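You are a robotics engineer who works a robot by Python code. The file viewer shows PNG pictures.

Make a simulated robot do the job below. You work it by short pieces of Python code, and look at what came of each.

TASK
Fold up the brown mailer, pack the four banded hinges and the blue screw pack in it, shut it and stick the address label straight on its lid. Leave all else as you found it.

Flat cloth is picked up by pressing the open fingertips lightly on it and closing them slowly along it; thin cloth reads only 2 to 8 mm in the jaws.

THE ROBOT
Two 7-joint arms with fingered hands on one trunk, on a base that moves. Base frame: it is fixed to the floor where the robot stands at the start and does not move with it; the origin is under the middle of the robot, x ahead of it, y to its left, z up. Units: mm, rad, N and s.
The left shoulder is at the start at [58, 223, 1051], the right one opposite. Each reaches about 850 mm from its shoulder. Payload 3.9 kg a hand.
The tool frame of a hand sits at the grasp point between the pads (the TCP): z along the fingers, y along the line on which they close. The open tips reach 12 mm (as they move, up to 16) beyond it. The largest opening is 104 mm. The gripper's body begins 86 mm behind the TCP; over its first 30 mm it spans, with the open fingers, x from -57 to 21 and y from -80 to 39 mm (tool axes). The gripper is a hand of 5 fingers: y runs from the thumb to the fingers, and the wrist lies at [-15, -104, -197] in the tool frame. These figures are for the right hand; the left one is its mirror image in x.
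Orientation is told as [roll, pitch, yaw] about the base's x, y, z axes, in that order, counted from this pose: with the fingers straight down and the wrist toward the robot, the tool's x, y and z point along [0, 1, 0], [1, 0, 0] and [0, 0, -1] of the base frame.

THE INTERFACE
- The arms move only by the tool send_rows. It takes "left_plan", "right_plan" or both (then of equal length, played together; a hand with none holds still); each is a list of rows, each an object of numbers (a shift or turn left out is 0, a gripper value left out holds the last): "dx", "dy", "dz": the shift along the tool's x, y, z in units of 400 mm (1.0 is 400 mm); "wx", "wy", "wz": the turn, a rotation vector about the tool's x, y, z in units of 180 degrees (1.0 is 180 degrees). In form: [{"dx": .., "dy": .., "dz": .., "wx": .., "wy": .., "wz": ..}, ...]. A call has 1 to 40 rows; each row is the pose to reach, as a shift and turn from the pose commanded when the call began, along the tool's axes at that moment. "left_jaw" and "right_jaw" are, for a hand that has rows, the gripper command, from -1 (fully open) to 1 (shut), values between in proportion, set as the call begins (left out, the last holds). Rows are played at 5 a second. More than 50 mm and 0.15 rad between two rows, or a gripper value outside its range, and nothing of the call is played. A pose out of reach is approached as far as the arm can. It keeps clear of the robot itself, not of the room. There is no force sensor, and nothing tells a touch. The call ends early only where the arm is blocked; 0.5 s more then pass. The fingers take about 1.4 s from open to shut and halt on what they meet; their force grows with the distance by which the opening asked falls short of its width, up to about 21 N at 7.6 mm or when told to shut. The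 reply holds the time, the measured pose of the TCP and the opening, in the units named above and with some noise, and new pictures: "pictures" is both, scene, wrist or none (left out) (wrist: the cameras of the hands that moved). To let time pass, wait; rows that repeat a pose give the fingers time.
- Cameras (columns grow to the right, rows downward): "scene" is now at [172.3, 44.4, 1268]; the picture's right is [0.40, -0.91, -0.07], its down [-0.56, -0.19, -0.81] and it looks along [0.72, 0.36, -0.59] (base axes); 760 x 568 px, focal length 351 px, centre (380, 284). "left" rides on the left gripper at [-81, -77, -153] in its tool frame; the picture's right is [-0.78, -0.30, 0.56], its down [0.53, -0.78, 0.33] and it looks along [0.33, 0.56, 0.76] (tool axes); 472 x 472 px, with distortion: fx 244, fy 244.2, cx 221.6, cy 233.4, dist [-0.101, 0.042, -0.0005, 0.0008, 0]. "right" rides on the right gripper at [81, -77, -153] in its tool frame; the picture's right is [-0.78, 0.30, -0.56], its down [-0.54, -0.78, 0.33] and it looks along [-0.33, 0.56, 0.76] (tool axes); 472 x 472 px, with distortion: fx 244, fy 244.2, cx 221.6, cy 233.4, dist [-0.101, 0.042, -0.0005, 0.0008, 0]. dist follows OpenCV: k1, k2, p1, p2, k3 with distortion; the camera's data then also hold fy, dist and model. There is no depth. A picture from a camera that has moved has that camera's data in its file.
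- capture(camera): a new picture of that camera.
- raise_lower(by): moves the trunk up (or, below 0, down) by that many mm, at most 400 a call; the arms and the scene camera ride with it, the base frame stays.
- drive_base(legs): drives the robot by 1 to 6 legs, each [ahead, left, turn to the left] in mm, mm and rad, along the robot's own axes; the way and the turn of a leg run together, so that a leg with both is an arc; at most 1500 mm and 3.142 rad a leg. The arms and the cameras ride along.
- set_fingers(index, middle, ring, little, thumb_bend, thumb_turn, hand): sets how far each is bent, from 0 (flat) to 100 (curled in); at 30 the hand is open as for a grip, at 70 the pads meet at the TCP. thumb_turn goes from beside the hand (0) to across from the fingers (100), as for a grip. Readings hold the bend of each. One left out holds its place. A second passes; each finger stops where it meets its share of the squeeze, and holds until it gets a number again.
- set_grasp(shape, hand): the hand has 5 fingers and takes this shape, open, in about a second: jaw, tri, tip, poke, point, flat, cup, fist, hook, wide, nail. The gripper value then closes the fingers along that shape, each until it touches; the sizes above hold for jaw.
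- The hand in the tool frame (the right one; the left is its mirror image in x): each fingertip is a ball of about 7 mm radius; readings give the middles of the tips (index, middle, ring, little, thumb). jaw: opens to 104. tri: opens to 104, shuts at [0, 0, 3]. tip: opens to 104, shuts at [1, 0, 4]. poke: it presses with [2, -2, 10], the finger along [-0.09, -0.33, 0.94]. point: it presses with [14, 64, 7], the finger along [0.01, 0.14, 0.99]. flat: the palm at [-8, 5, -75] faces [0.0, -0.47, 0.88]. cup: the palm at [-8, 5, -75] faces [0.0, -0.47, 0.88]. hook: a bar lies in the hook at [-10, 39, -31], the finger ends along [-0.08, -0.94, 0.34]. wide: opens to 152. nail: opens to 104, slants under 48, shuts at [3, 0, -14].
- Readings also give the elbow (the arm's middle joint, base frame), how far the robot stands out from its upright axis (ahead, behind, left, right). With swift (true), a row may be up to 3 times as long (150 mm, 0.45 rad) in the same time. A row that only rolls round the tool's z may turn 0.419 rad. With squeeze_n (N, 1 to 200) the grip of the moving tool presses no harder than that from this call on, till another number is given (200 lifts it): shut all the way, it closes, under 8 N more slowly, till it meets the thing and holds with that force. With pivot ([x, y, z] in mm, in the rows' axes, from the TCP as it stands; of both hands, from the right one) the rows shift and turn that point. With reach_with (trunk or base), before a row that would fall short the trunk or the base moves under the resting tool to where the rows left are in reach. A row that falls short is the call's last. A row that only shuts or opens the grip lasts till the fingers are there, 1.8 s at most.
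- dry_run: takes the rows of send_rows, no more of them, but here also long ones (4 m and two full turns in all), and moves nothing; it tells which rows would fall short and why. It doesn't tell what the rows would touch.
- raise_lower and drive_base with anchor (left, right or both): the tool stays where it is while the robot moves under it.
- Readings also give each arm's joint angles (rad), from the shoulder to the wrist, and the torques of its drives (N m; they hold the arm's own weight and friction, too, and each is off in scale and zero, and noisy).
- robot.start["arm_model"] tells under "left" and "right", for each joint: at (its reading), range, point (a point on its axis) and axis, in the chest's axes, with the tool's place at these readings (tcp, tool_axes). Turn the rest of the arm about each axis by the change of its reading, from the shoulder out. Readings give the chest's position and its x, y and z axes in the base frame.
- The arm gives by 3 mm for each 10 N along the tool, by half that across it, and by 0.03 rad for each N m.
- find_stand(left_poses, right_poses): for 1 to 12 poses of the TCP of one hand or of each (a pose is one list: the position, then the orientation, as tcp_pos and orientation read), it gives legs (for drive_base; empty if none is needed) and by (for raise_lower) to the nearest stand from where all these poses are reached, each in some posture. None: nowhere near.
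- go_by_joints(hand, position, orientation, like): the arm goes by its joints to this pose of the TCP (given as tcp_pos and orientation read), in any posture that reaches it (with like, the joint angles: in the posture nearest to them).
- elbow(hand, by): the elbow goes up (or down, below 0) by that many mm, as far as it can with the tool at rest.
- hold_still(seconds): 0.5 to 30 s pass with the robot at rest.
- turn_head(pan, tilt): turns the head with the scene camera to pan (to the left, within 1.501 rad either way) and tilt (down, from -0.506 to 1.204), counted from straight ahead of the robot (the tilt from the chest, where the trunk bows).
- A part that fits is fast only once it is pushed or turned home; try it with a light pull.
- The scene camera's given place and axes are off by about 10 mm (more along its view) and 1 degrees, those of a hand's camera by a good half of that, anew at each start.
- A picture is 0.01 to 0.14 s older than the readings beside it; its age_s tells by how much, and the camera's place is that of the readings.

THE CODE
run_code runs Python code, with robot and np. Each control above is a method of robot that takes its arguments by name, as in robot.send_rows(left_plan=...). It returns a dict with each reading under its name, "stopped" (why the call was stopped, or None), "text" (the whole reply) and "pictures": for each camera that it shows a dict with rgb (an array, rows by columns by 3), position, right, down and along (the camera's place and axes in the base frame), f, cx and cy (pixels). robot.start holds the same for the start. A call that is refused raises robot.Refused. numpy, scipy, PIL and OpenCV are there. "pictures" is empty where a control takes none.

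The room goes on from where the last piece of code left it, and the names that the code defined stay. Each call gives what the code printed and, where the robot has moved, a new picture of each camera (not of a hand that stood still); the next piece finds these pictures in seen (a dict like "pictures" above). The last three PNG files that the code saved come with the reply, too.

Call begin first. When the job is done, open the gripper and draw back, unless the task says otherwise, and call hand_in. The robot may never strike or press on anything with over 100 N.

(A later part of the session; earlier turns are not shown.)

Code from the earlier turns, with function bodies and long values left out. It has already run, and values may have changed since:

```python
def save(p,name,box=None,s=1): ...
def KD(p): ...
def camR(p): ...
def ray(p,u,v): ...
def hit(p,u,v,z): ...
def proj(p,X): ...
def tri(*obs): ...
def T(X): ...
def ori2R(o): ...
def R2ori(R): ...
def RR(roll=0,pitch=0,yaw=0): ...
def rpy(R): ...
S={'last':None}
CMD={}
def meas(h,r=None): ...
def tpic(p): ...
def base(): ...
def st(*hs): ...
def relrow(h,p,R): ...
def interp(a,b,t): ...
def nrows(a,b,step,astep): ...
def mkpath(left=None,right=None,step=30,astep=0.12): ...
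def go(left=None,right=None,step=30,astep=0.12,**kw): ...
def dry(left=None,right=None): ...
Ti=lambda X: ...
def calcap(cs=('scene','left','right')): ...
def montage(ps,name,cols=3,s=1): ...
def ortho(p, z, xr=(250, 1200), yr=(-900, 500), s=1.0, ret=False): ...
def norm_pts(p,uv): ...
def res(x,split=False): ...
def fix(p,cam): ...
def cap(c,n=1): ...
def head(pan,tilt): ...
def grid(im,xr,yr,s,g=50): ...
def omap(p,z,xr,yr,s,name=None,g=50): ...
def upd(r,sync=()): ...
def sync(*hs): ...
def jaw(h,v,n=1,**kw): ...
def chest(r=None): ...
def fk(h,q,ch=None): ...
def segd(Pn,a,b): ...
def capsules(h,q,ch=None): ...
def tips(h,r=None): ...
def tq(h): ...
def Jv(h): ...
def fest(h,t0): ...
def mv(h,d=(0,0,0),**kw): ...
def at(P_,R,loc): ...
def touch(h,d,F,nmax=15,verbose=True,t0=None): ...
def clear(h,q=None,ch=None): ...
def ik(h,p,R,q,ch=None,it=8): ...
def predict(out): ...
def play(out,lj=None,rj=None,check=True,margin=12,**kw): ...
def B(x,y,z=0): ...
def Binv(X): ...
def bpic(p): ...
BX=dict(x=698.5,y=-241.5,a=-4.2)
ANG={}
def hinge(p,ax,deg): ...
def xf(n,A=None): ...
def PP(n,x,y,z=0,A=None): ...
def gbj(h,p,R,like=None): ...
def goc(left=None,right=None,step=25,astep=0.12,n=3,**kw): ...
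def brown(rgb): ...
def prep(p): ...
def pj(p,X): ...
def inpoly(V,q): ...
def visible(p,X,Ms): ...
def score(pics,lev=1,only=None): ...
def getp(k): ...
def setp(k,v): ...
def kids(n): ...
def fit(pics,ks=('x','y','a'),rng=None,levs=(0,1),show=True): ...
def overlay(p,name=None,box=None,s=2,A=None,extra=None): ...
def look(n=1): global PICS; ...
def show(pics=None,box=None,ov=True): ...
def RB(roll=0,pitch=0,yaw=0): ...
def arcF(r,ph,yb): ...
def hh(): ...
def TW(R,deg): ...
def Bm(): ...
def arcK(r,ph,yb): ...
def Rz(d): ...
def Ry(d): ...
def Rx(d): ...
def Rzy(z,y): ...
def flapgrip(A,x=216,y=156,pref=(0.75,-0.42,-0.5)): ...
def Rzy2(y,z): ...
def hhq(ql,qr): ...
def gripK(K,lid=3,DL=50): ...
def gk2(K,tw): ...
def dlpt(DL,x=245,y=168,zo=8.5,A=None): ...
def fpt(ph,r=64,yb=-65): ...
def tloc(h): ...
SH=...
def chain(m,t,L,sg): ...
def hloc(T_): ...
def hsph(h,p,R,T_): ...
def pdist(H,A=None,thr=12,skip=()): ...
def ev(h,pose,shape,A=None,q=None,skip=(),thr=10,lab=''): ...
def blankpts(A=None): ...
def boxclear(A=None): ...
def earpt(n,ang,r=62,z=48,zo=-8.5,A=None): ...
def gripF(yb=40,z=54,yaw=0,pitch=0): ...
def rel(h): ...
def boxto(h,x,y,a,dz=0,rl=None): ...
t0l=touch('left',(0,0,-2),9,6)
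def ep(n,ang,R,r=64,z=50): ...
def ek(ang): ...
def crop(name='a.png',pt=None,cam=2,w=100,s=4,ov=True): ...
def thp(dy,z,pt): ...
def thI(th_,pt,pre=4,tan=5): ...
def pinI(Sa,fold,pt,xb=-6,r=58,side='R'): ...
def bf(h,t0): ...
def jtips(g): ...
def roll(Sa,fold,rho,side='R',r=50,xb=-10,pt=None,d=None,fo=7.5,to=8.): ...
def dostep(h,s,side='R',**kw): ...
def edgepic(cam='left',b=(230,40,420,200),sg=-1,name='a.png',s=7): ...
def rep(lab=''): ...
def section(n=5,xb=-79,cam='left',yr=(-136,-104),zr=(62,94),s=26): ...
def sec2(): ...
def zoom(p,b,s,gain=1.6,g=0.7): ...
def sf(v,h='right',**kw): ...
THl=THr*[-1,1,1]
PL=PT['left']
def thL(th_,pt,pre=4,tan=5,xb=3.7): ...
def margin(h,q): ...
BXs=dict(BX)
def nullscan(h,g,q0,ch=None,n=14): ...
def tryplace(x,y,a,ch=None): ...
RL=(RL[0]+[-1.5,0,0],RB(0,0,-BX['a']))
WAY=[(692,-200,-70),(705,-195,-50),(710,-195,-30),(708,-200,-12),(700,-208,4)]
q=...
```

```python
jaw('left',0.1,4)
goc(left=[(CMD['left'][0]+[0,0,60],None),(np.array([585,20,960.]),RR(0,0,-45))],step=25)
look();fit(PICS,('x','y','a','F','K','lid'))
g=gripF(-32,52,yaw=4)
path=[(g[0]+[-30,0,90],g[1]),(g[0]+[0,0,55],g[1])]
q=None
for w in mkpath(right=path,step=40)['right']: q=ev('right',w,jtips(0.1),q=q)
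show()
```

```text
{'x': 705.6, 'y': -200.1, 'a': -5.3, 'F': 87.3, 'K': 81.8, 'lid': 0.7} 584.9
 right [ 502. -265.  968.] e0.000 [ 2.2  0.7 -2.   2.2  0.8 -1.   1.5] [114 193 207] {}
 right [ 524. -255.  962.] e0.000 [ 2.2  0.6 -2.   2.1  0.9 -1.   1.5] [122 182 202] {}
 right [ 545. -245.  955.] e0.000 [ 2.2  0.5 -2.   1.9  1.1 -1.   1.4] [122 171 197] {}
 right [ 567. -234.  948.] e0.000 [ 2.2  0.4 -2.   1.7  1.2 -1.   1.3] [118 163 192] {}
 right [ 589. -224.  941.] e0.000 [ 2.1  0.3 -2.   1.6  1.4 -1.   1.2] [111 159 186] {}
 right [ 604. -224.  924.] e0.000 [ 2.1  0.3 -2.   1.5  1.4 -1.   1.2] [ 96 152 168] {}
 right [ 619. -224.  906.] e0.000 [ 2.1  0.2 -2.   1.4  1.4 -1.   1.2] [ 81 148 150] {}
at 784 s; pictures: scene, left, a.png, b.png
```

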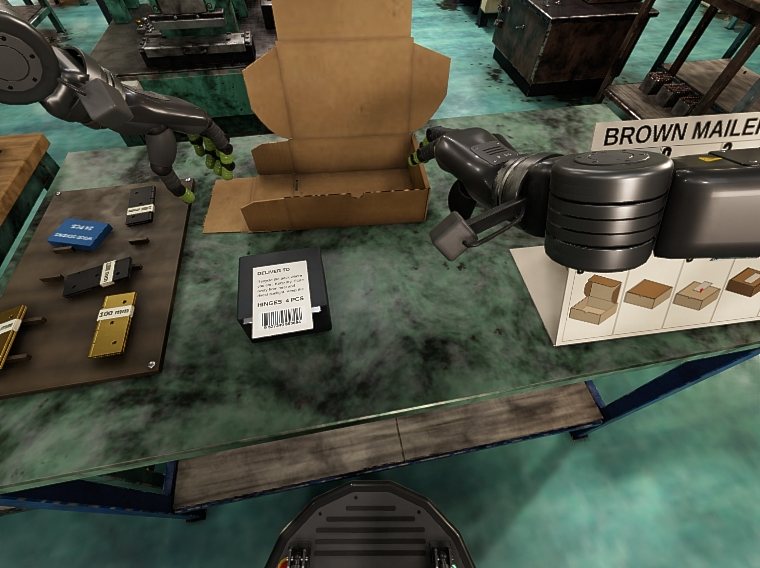

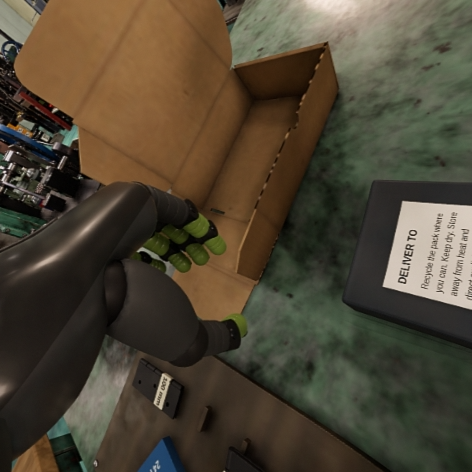

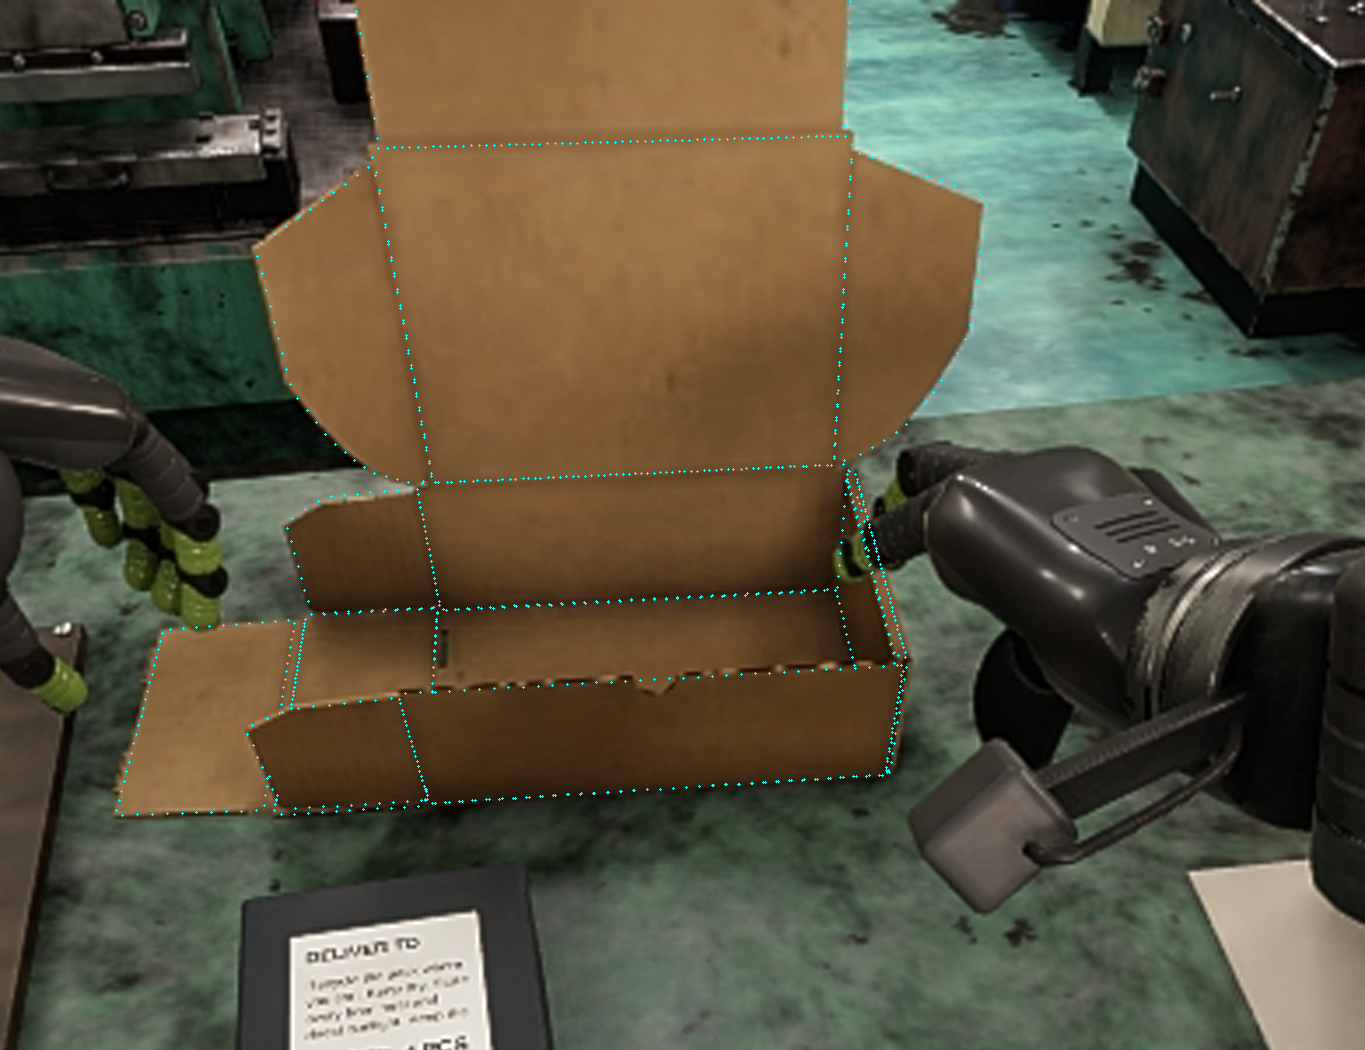

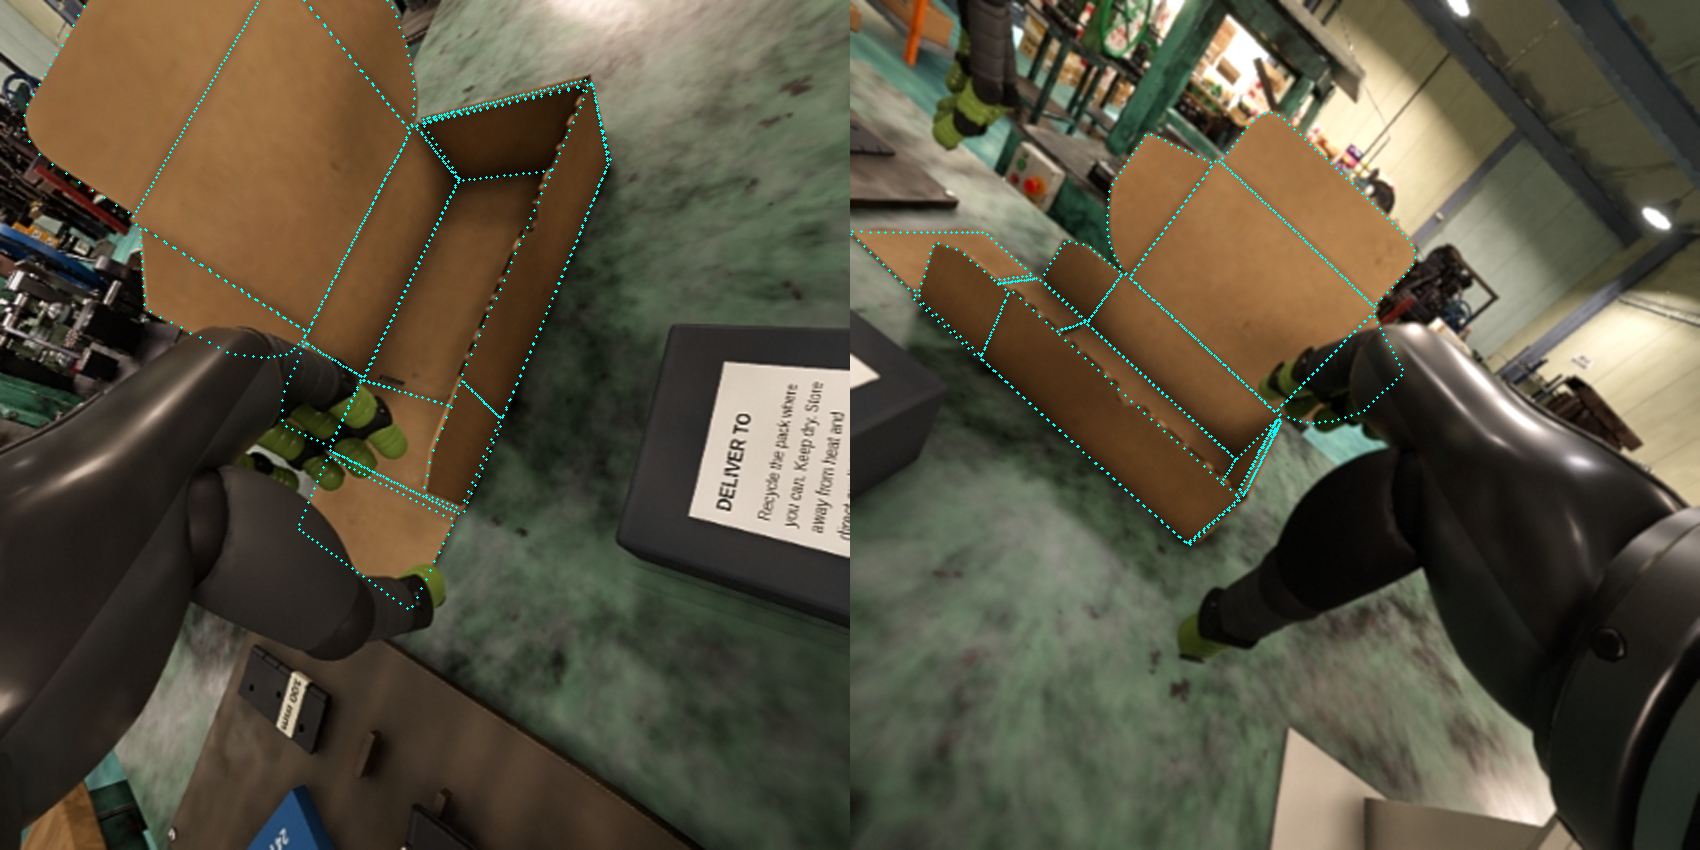

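```python
goc(right=path,rj=0.1,step=25)
jaw('right',0.1,2)
print(pdist(hsph('right',*g,tloc('right'))))
goc(right=[g],step=15)
print(Binv(meas('right')[0]),jaw('right',1,4,squeeze_n=200))
t0r=tq('right');tr=touch('right',(0,0,-2),8,6)
upd(robot.set_grasp(shape='point',hand='left'),('left',))
look();fit(PICS,('x','y','a','F','K','lid'));show();st();print(tloc('left').round())
qr=S['last']['right_joint angles'];q=None
def epl(n,ang,R,r=64,z=50): return at(earpt(n,ang,r,z),R,PL)
for ang,yw in ((-11,-75),(45,-75),(90,-75),(135,-80)):
    q=ev('left',epl('eFL',ang,RB(0,-16,yw)),'point',dict(ANG,eFL=max(ang,0)),q,(10,),lab='eFL%d'%ang);print(hhq(q,qr))
for ang,yw in ((-9,-60),(45,-60),(90,-65),(135,-72)):
    q=ev('left',epl('eKL',ang,RB(0,-20,yw),66,48),'point',dict(ANG,eFL=90,eKL=max(ang,0)),q,(10,),lab='eKL%d'%ang);print(hhq(q,qr))
```

```text
{}
[-85.458 -32.837  55.956] 0.0
  [ 618.989 -224.2    849.384] [850.8 849.6 853.8 866.2 851.6] [-0.7  0.5  2.9]
  [ 618.989 -224.2    847.384] [849.7 848.6 852.8 865.1 850.5] [-1.  -0.1  9.2]
{'x': 703.0, 'y': -205.6, 'a': -9.3, 'F': 87.9, 'K': 81.9, 'lid': 0.5} 528.2
left: p=[584.1  21.2 962.3] rpy=[  0.1  -0.2 -44.9] err=[0. 0. 0.] rot=[0. 0. 0.] w=0.0 elbow=[ 334.  337. 1096.]
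    q [1.747, 1.014, -1.384, 1.791, 1.515, -1.15, 0.206] bend [25.0, 96.0, 96.0, 95.0, 99.0, 60.0]
right: p=[ 616.5 -224.7  852.8] rpy=[-0.1 -0.5 -1.3] err=[-2.5 -0.5  5.4] rot=[-0.1 -0.5  0. ] w=0.0 elbow=[ 312. -448. 1145.]
    q [1.936, 0.248, -2.025, 1.428, 1.211, -0.901, 1.241] bend [70.0, 71.0, 71.0, 72.0, 71.0, 100.0]
  t 795.3 base (array([ 10.801, -98.08 ]), -0.19499999999999995) chest [  20.  -99. 1086.] [-201.0, 190.0]
[[ 14.  67.  -1.]
 [-10.  -7. -51.]
 [-25. -11. -57.]
 [-38. -11. -60.]
 [ 19.  32. -27.]]
eFL-11 left [638.  54. 832.] e0.001 [ 1.3  0.9 -1.2  1.1  2.2 -1.1 -1.3] [533 114  35] {}
196
eFL45 left [695.  34. 834.] e0.000 [ 1.4  0.6 -1.2  0.7  2.2 -1.3 -1.4] [537 151  47] {'eFL': (0, 0)}
211
eFL90 left [713. -12. 835.] e0.001 [ 1.5  0.5 -1.2  0.5  2.2 -1.3 -1.4] [505 129  63] {'eFL': (1, 0)}
191
eFL135 left [698. -58. 835.] e0.000 [ 1.5  0.4 -1.3  0.6  2.2 -1.3 -1.4] [460 106  75] {'eFL': (1, 0)}
150
eKL-9 left [831.  21. 823.] e0.234 [ 1.5  0.3 -1.2  0.   2.2 -1.2 -1.6] [514 134  43] {'eKL': (6, 0)}
212
eKL45 left [771.  19. 832.] e0.027 [ 1.5  0.3 -1.2  0.   2.2 -1.3 -1.6] [519 140  46] {'eKL': (0, 0)}
219
eKL90 left [744. -20. 835.] e2.628 [ 1.8 -0.4 -1.3  0.   2.1 -2.  -3. ] [128 175 200] {'eKL': (1, 0)}
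-58
eKL135 left [757. -70. 833.] e2.521 [ 1.8 -0.4 -1.2  0.   2.2 -2.  -2.9] [113 182 227] {'eKL': (2, 0), 'DL': (-8, 5)}
-66
at 795 s; pictures: scene, right, left, a.png, b.png
```

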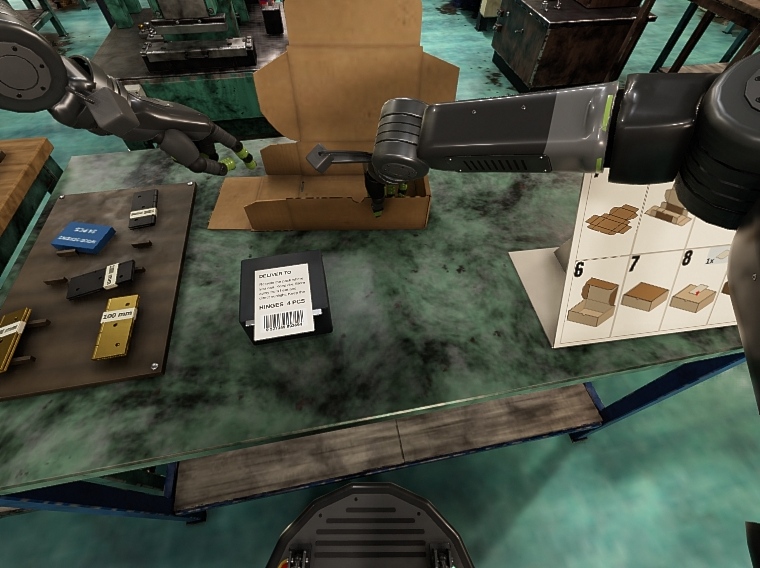

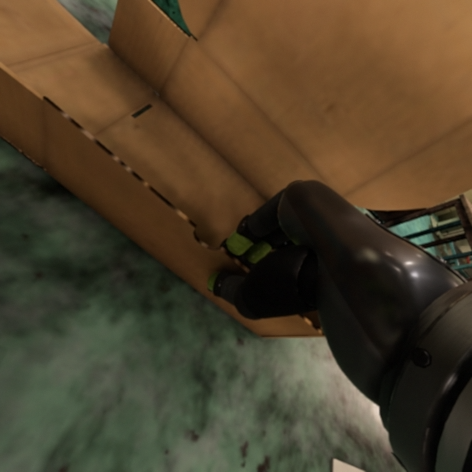

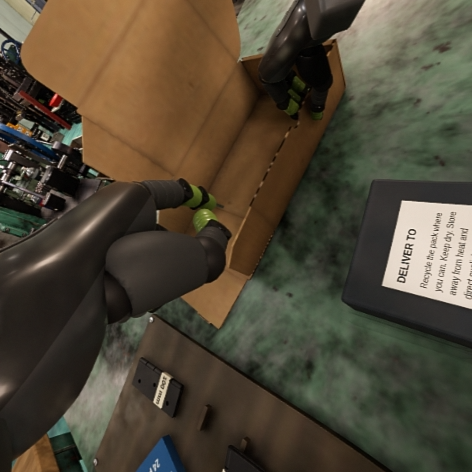

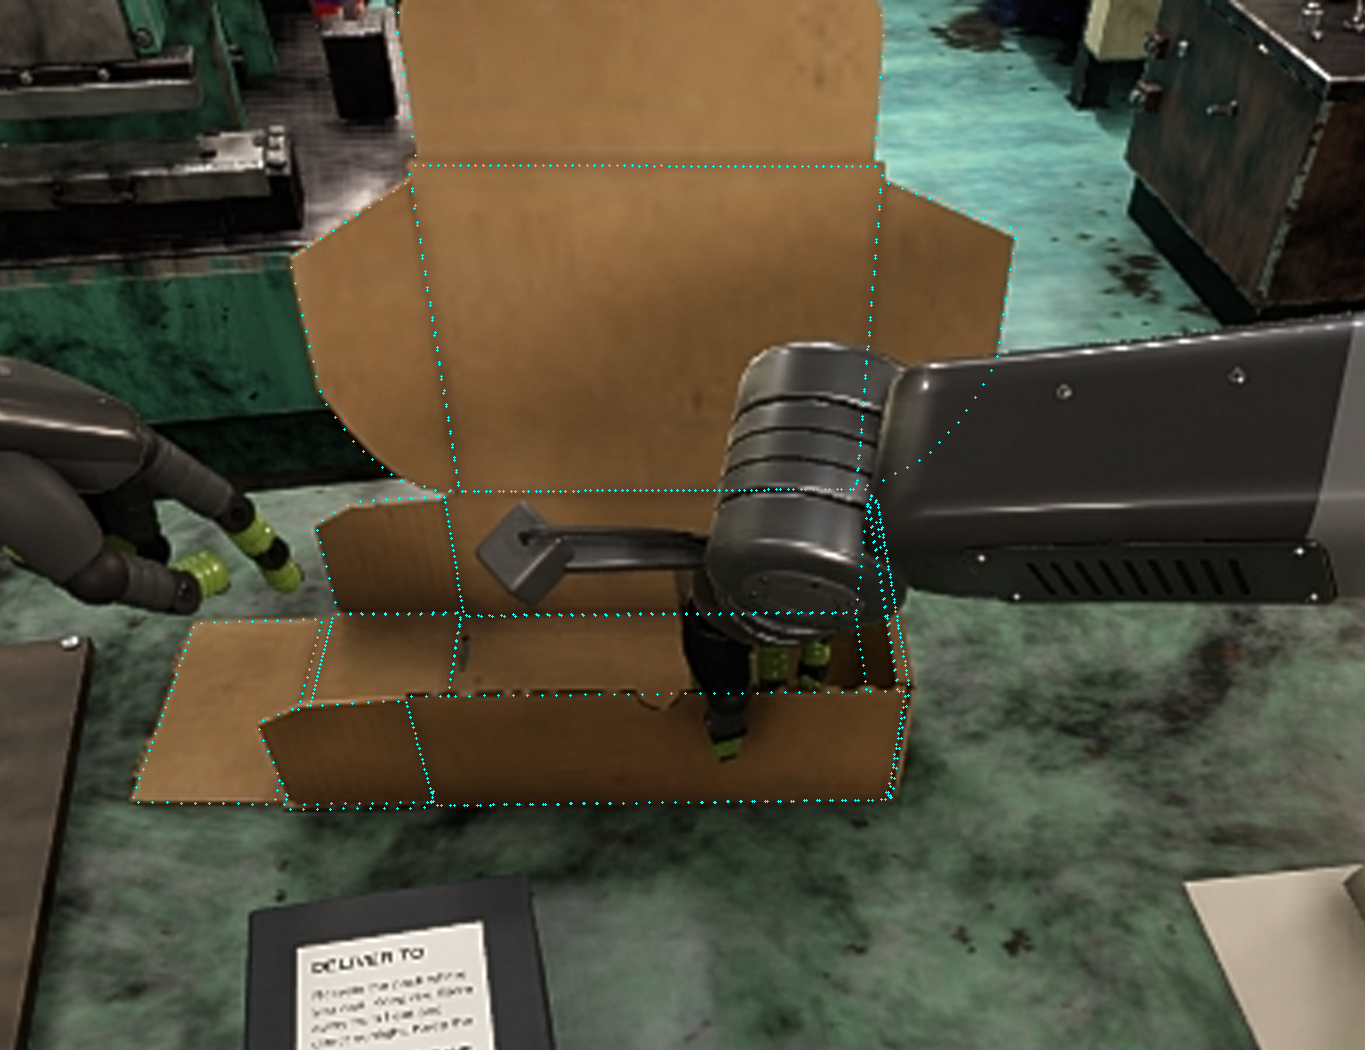

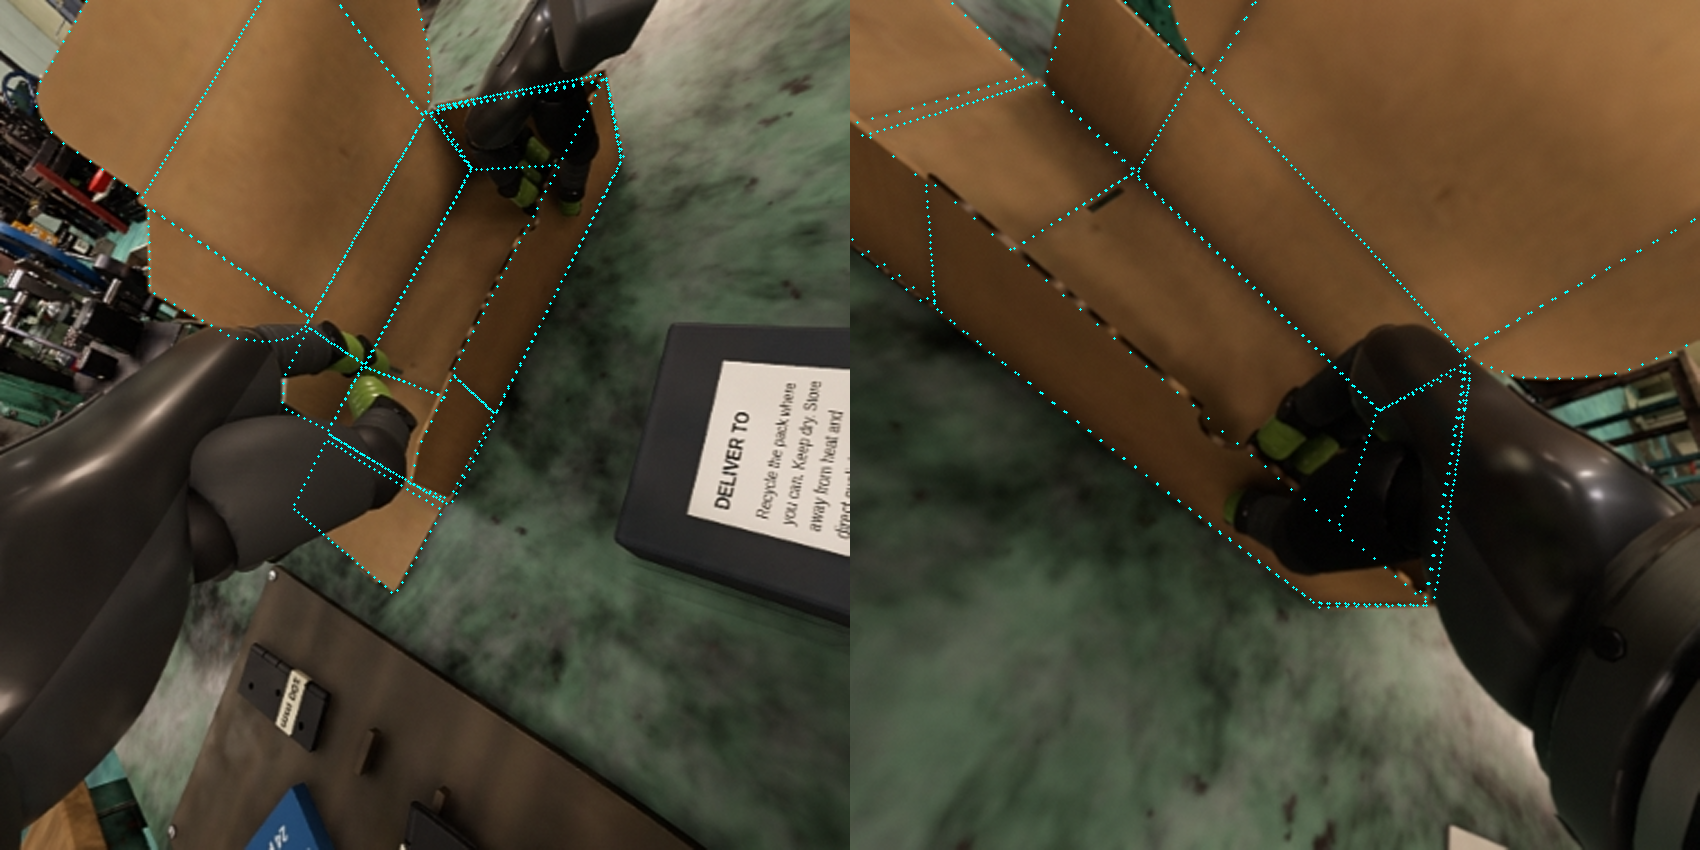

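```python
mv('right',(0,0,3));RL=rel('right');print(RL[0].round(1),rpy(RL[1]).round(1))
goc(right=boxto('right',702,-214,9,rl=RL),step=10,astep=0.05,n=4);BX.update(x=702,y=-214,a=9)
t0r=touch('right',(0,0,-2),8,6)
look();fit(PICS,('x','y','a','F'),{'a':(0,15)});fit(PICS,('x','y','a','F','K','lid','DL'));print(boxclear(),clear('right'));st('right')
qr=S['last']['right_joint angles'];q=None
for ang,yw in ((-11,-80),(45,-75),(90,-75),(135,-80)):
    q=ev('left',epl('eFL',ang,RB(0,-16,yw)),'point',dict(ANG,eFL=max(ang,0)),q,(10,),lab='eFL%d'%ang);print(hhq(q,qr))
for ang,yw in ((-9,-60),(45,-60),(90,-65),(135,-72)):
    q=ev('left',epl('eKL',ang,RB(0,-20,yw),66,48),'point',dict(ANG,eFL=90,eKL=max(ang,0)),q,(10,),lab='eKL%d'%ang);print(hhq(q,qr))
```

```text
[-80.  -31.9  51.9] [0.  0.  7.9]
  [ 627.991 -257.978  848.384] [848.4 849.2 854.5 865.2 849.9] [-0.5  0.2  1.7]
  [ 627.991 -257.978  846.384] [848.5 848.8 853.9 865.1 849.8] [-1.8 -0.8  6. ]
  [ 627.991 -257.978  844.384] [848.3 850.5 853.7 864.9 849.6] [-3.6 -1.6  9.7]
{'x': 708.5, 'y': -224.9, 'a': -0.7, 'F': 87.9} 538.1
{'x': 708.9, 'y': -225.2, 'a': -0.7, 'F': 87.5, 'K': 82.9, 'lid': -0.7, 'DL': 39.1} 537.7
{'card': 144, 'disp': 103, 'tray': 58, 'xmax': 837} [ 25 122  97]
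right: p=[ 625.2 -258.9  852.8] rpy=[ 0.1 -0.4 16.6] err=[-2.8 -0.9  8.4] rot=[ 0.2 -0.4 -0.4] w=0.0 elbow=[ 297. -484. 1133.]
    q [1.899, 0.37, -1.99, 1.372, 1.421, -0.712, 0.681] bend [69.0, 71.0, 72.0, 72.0, 70.0, 100.0]
  t 799.6 base (array([ 10.801, -98.08 ]), -0.19499999999999995) chest [  20.  -99. 1084.] [-201.0, 190.0]
eFL-11 left [611.  21. 832.] e0.000 [ 1.3  1.  -1.3  1.4  2.1 -1.  -1.1] [494  75  50] {'eFL': (10, 0)}
215
eFL45 left [665.  11. 834.] e0.000 [ 1.4  0.8 -1.3  1.2  2.1 -1.  -1.1] [504 105  57] {'eFL': (0, 0)}
229
eFL90 left [689. -32. 835.] e0.000 [ 1.4  0.7 -1.3  1.   2.1 -1.  -1.1] [477  87  70] {'eFL': (1, 0)}
198
eFL135 left [681. -80. 835.] e0.000 [ 1.4  0.6 -1.3  1.   2.1 -1.  -1.1] [434  73  76] {'eFL': (1, 0)}
150
eKL-9 left [801.  18. 824.] e0.049 [ 1.5  0.4 -1.1  0.4  2.2 -1.  -1.3] [545 136  40] {'eKL': (6, 0)}
264
eKL45 left [742.   8. 831.] e0.001 [ 1.4  0.7 -1.2  0.9  2.1 -0.8 -1. ] [524 105  49] {'eKL': (0, 0)}
242
eKL90 left [721. -35. 834.] e0.000 [ 1.4  0.7 -1.2  1.   2.1 -0.8 -1. ] [490  82  61] {'eKL': (1, 0)}
208
eKL135 left [741. -83. 833.] e0.000 [ 1.4  0.4 -1.2  0.6  2.1 -1.  -1.2] [466  97  72] {'eKL': (2, 0), 'DL': (-8, 5)}
174
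at 800 s; pictures: scene, right
```

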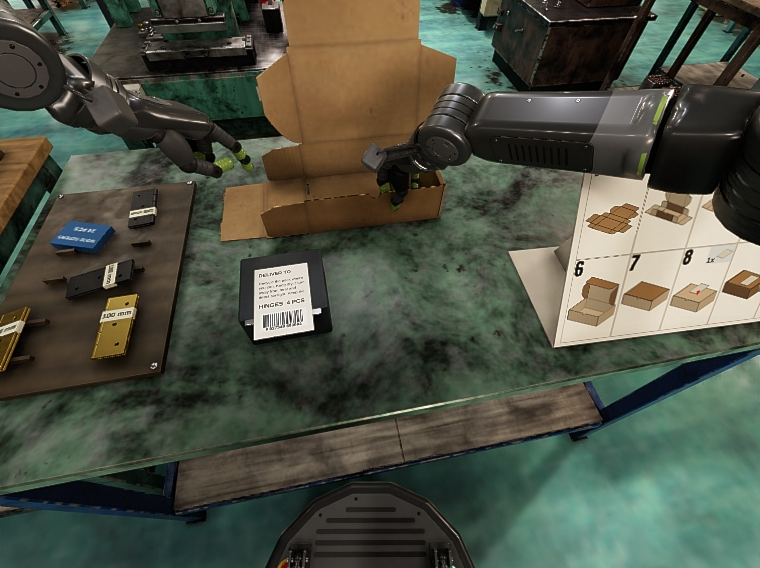

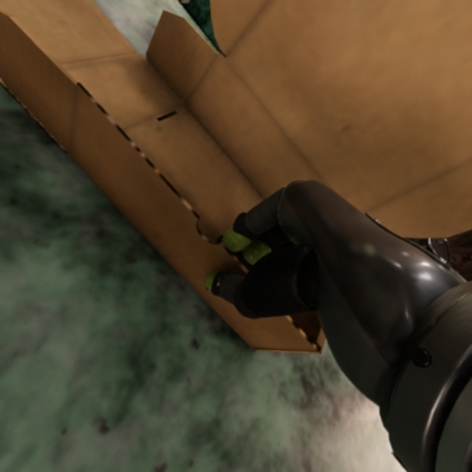

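```python
mv('right',(0,0,6));jaw('right',0.3,3)
look();fit(PICS,('x','y','a','F'))
g=gripF(-36,52,yaw=3)
goc(right=g,step=10)
print(Binv(meas('right')[0]),jaw('right',1,5,squeeze_n=200));print(S['last']['right_bend'],tloc('right').round(1))
look();fit(PICS,('x','y','a','F'));print(rpy(rel('right')[1]).round(1),rel('right')[0].round(1))
upd(robot.set_fingers(index=76,middle=76,ring=76,little=78,thumb_bend=76,hand='right'),())
print(S['last']['right_bend'],tloc('right').round(1))
look();fit(PICS,('x','y','a','F'));print(rpy(rel('right')[1]).round(1),rel('right')[0].round(1));show();st('right');print(clear('right'))
```

```text
low clearance right [ 24 123  98]
  low clearance right [ 23 123  98]
{'x': 709.1, 'y': -225.0, 'a': -0.6, 'F': 88.0} 514.0
[-86.309 -36.     54.856] 0.0
[70.0, 70.0, 71.0, 71.0, 70.0, 100.0] [[  4.7   8.4   3.1]
 [-10.1   6.8   3.1]
 [-27.    5.7  -0.2]
 [-42.9   4.2 -11.3]
 [  0.7  -3.4   2.4]]
{'x': 708.5, 'y': -227.9, 'a': -3.2, 'F': 87.8} 538.4
[0.  0.  5.6] [-81.2 -36.9  53. ]
[71.0, 71.0, 72.0, 74.0, 68.0, 100.0] [[  7.4   6.2   3.5]
 [-11.7   4.    1.5]
 [-26.6   2.8  -2.1]
 [-38.1   0.8 -15.8]
 [  1.9  -8.7   2.5]]
{'x': 706.3, 'y': -229.6, 'a': -4.8, 'F': 88.6} 528.4
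[0.  0.  7.2] [-78.1 -37.2  53. ]
right: p=[ 622.3 -260.   853. ] rpy=[0.3 0.1 2.5] err=[-3.1  0.1  1.6] rot=[0.3 0.1 0.1] w=0.0 elbow=[ 302. -473. 1145.]
    q [1.93, 0.335, -2.018, 1.421, 1.267, -0.836, 1.065] bend [71.0, 71.0, 72.0, 74.0, 68.0, 100.0]
  t 806.6 base (array([ 10.801, -98.08 ]), -0.19499999999999995) chest [  22. -100. 1084.] [-201.0, 190.0]
[ 40 114  98]
at 807 s; pictures: scene, right, a.png, b.png
```

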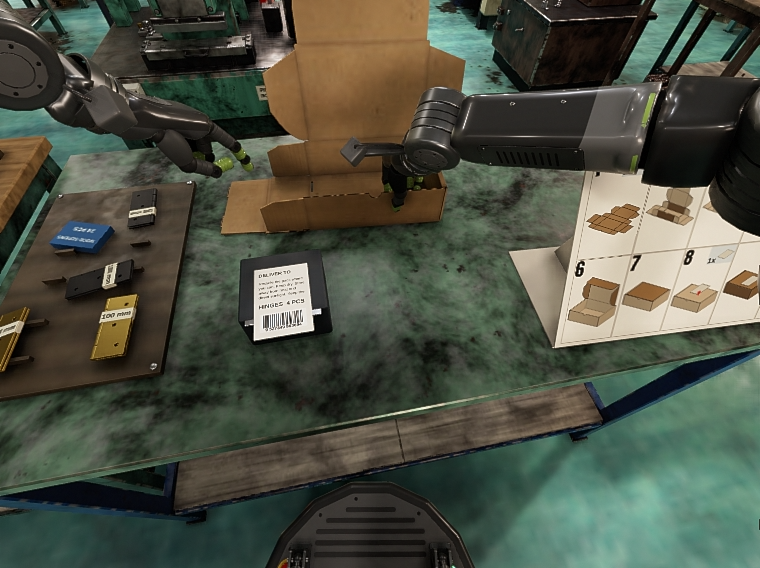

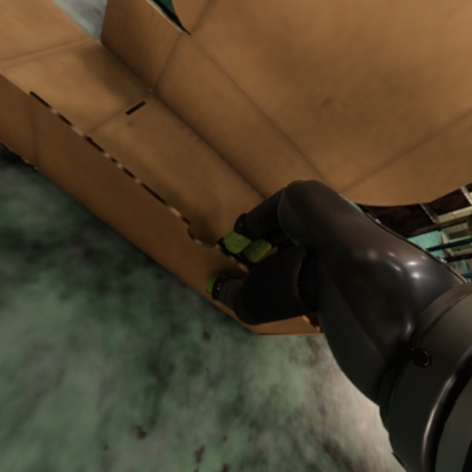

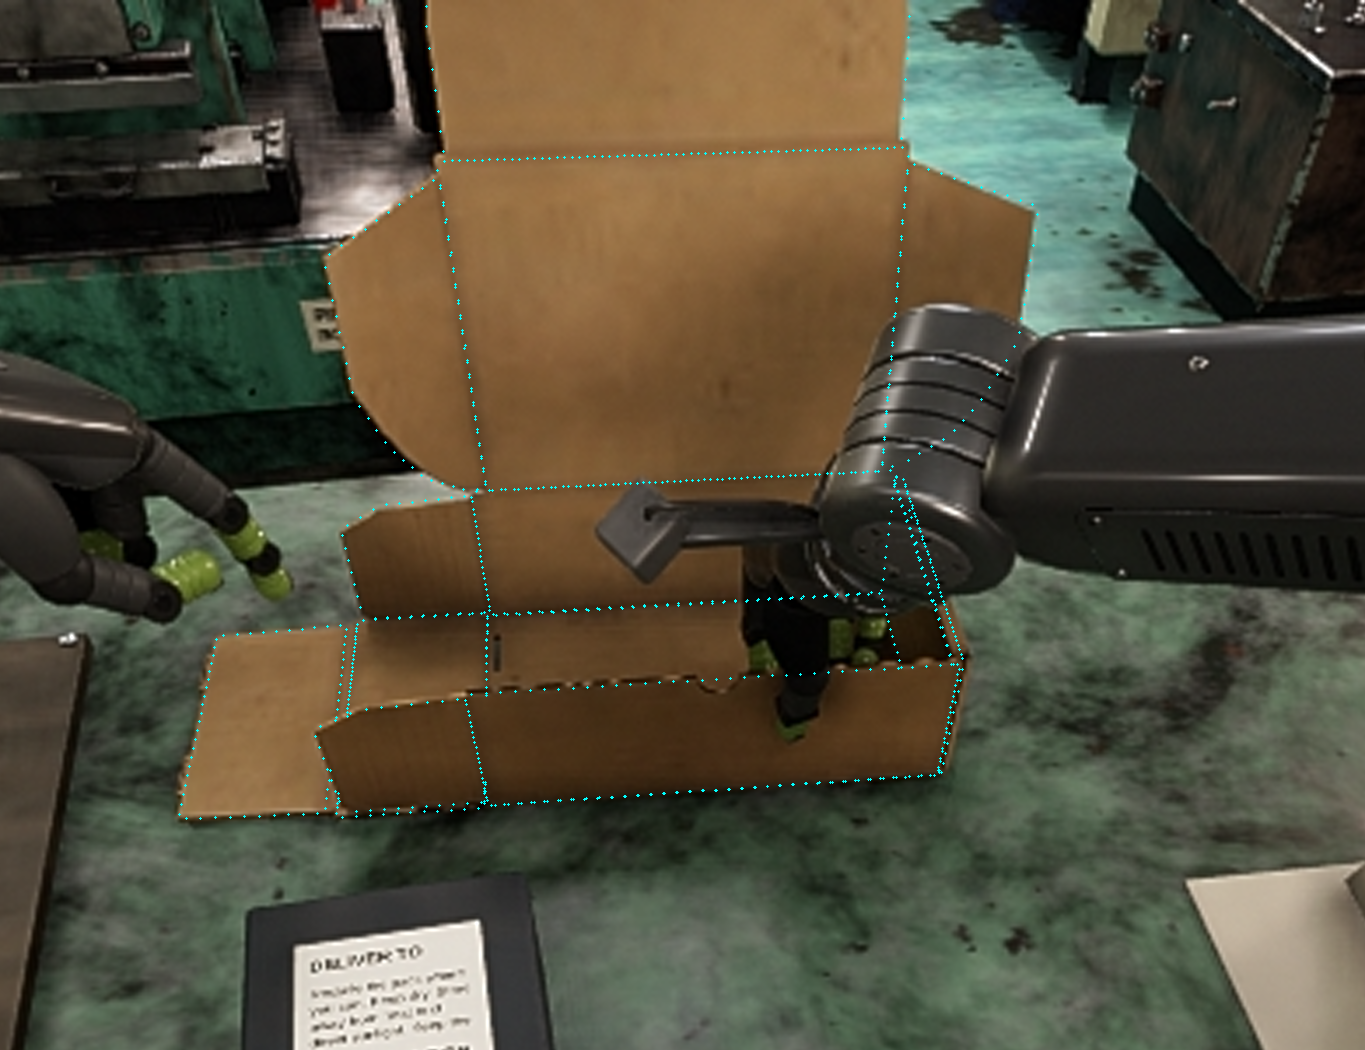

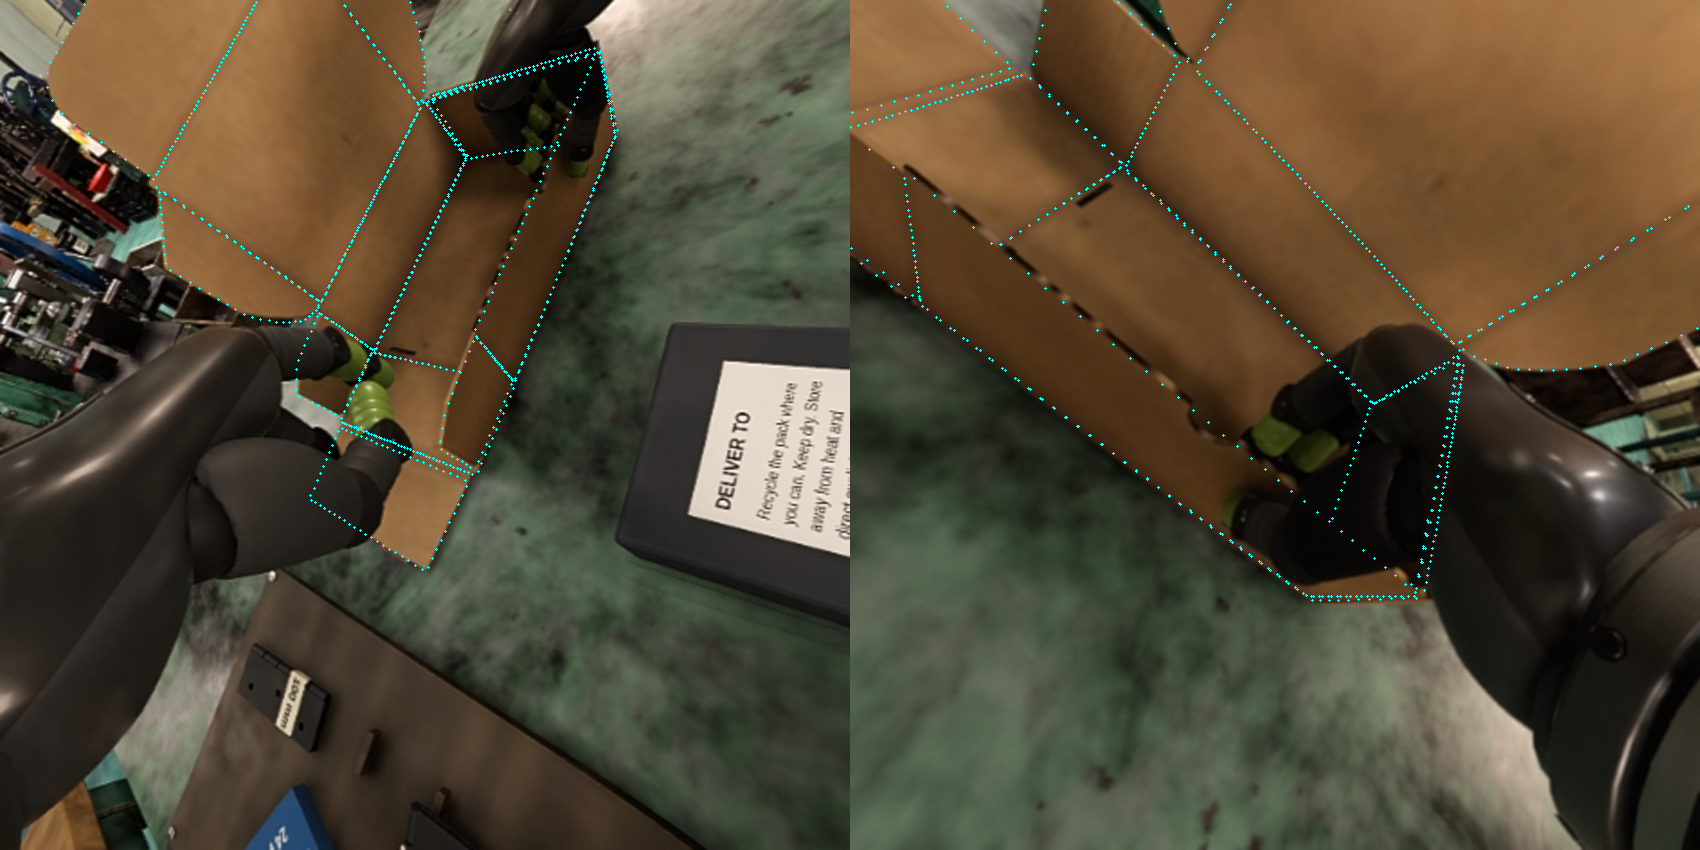

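```python
upd(robot.elbow(hand='right',by=55),());st('right');print(clear('right'))
mv('right',(0,0,2));RL=rel('right')
goc(right=boxto('right',698,-213,11,rl=RL),step=8,astep=0.04,n=4);BX.update(x=698,y=-213,a=9)
look();fit(PICS,('x','y','a','F'),{'a':(-5,15)});fit(PICS,('x','y','a','F','K','lid','DL'));print(boxclear(),clear('right'),rpy(rel('right')[1]).round(1));st('right');show()
```

```text
right: p=[ 622.9 -260.2  852.9] rpy=[0.3 0.1 2.4] err=[-2.5 -0.1  1.5] rot=[0.3 0.1 0. ] w=0.0 elbow=[ 302. -434. 1201.]
    q [2.117, 0.199, -2.363, 1.414, 1.484, -0.586, 1.14] bend [71.0, 71.0, 72.0, 74.0, 68.0, 100.0]
  t 807.9 base (array([ 10.801, -98.08 ]), -0.19499999999999995) chest [  23. -100. 1087.] [-201.0, 190.0]
[ 69 115  98]
{'x': 707.1, 'y': -233.9, 'a': -3.1, 'F': 92.2} 483.3
{'x': 706.8, 'y': -234.3, 'a': -3.2, 'F': 92.3, 'K': 83.6, 'lid': -4.3, 'DL': 39.6} 490.4
{'card': 135, 'disp': 108, 'tray': 65, 'xmax': 850} [ 30 130 101] [ 0.   0.  21.5]
right: p=[ 626.5 -265.4  855.4] rpy=[-0.1  0.1 17.9] err=[-1.9 -1.   2. ] rot=[-0.1  0.1 -0.4] w=1.2 elbow=[ 298. -477. 1161.]
    q [1.998, 0.342, -2.135, 1.368, 1.576, -0.62, 0.618] bend [72.0, 74.0, 75.0, 78.0, 58.0, 100.0]
  t 811.0 base (array([ 10.801, -98.08 ]), -0.19499999999999995) chest [  23. -100. 1083.] [-201.0, 190.0]
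at 811 s; pictures: scene, right, a.png, b.png
```

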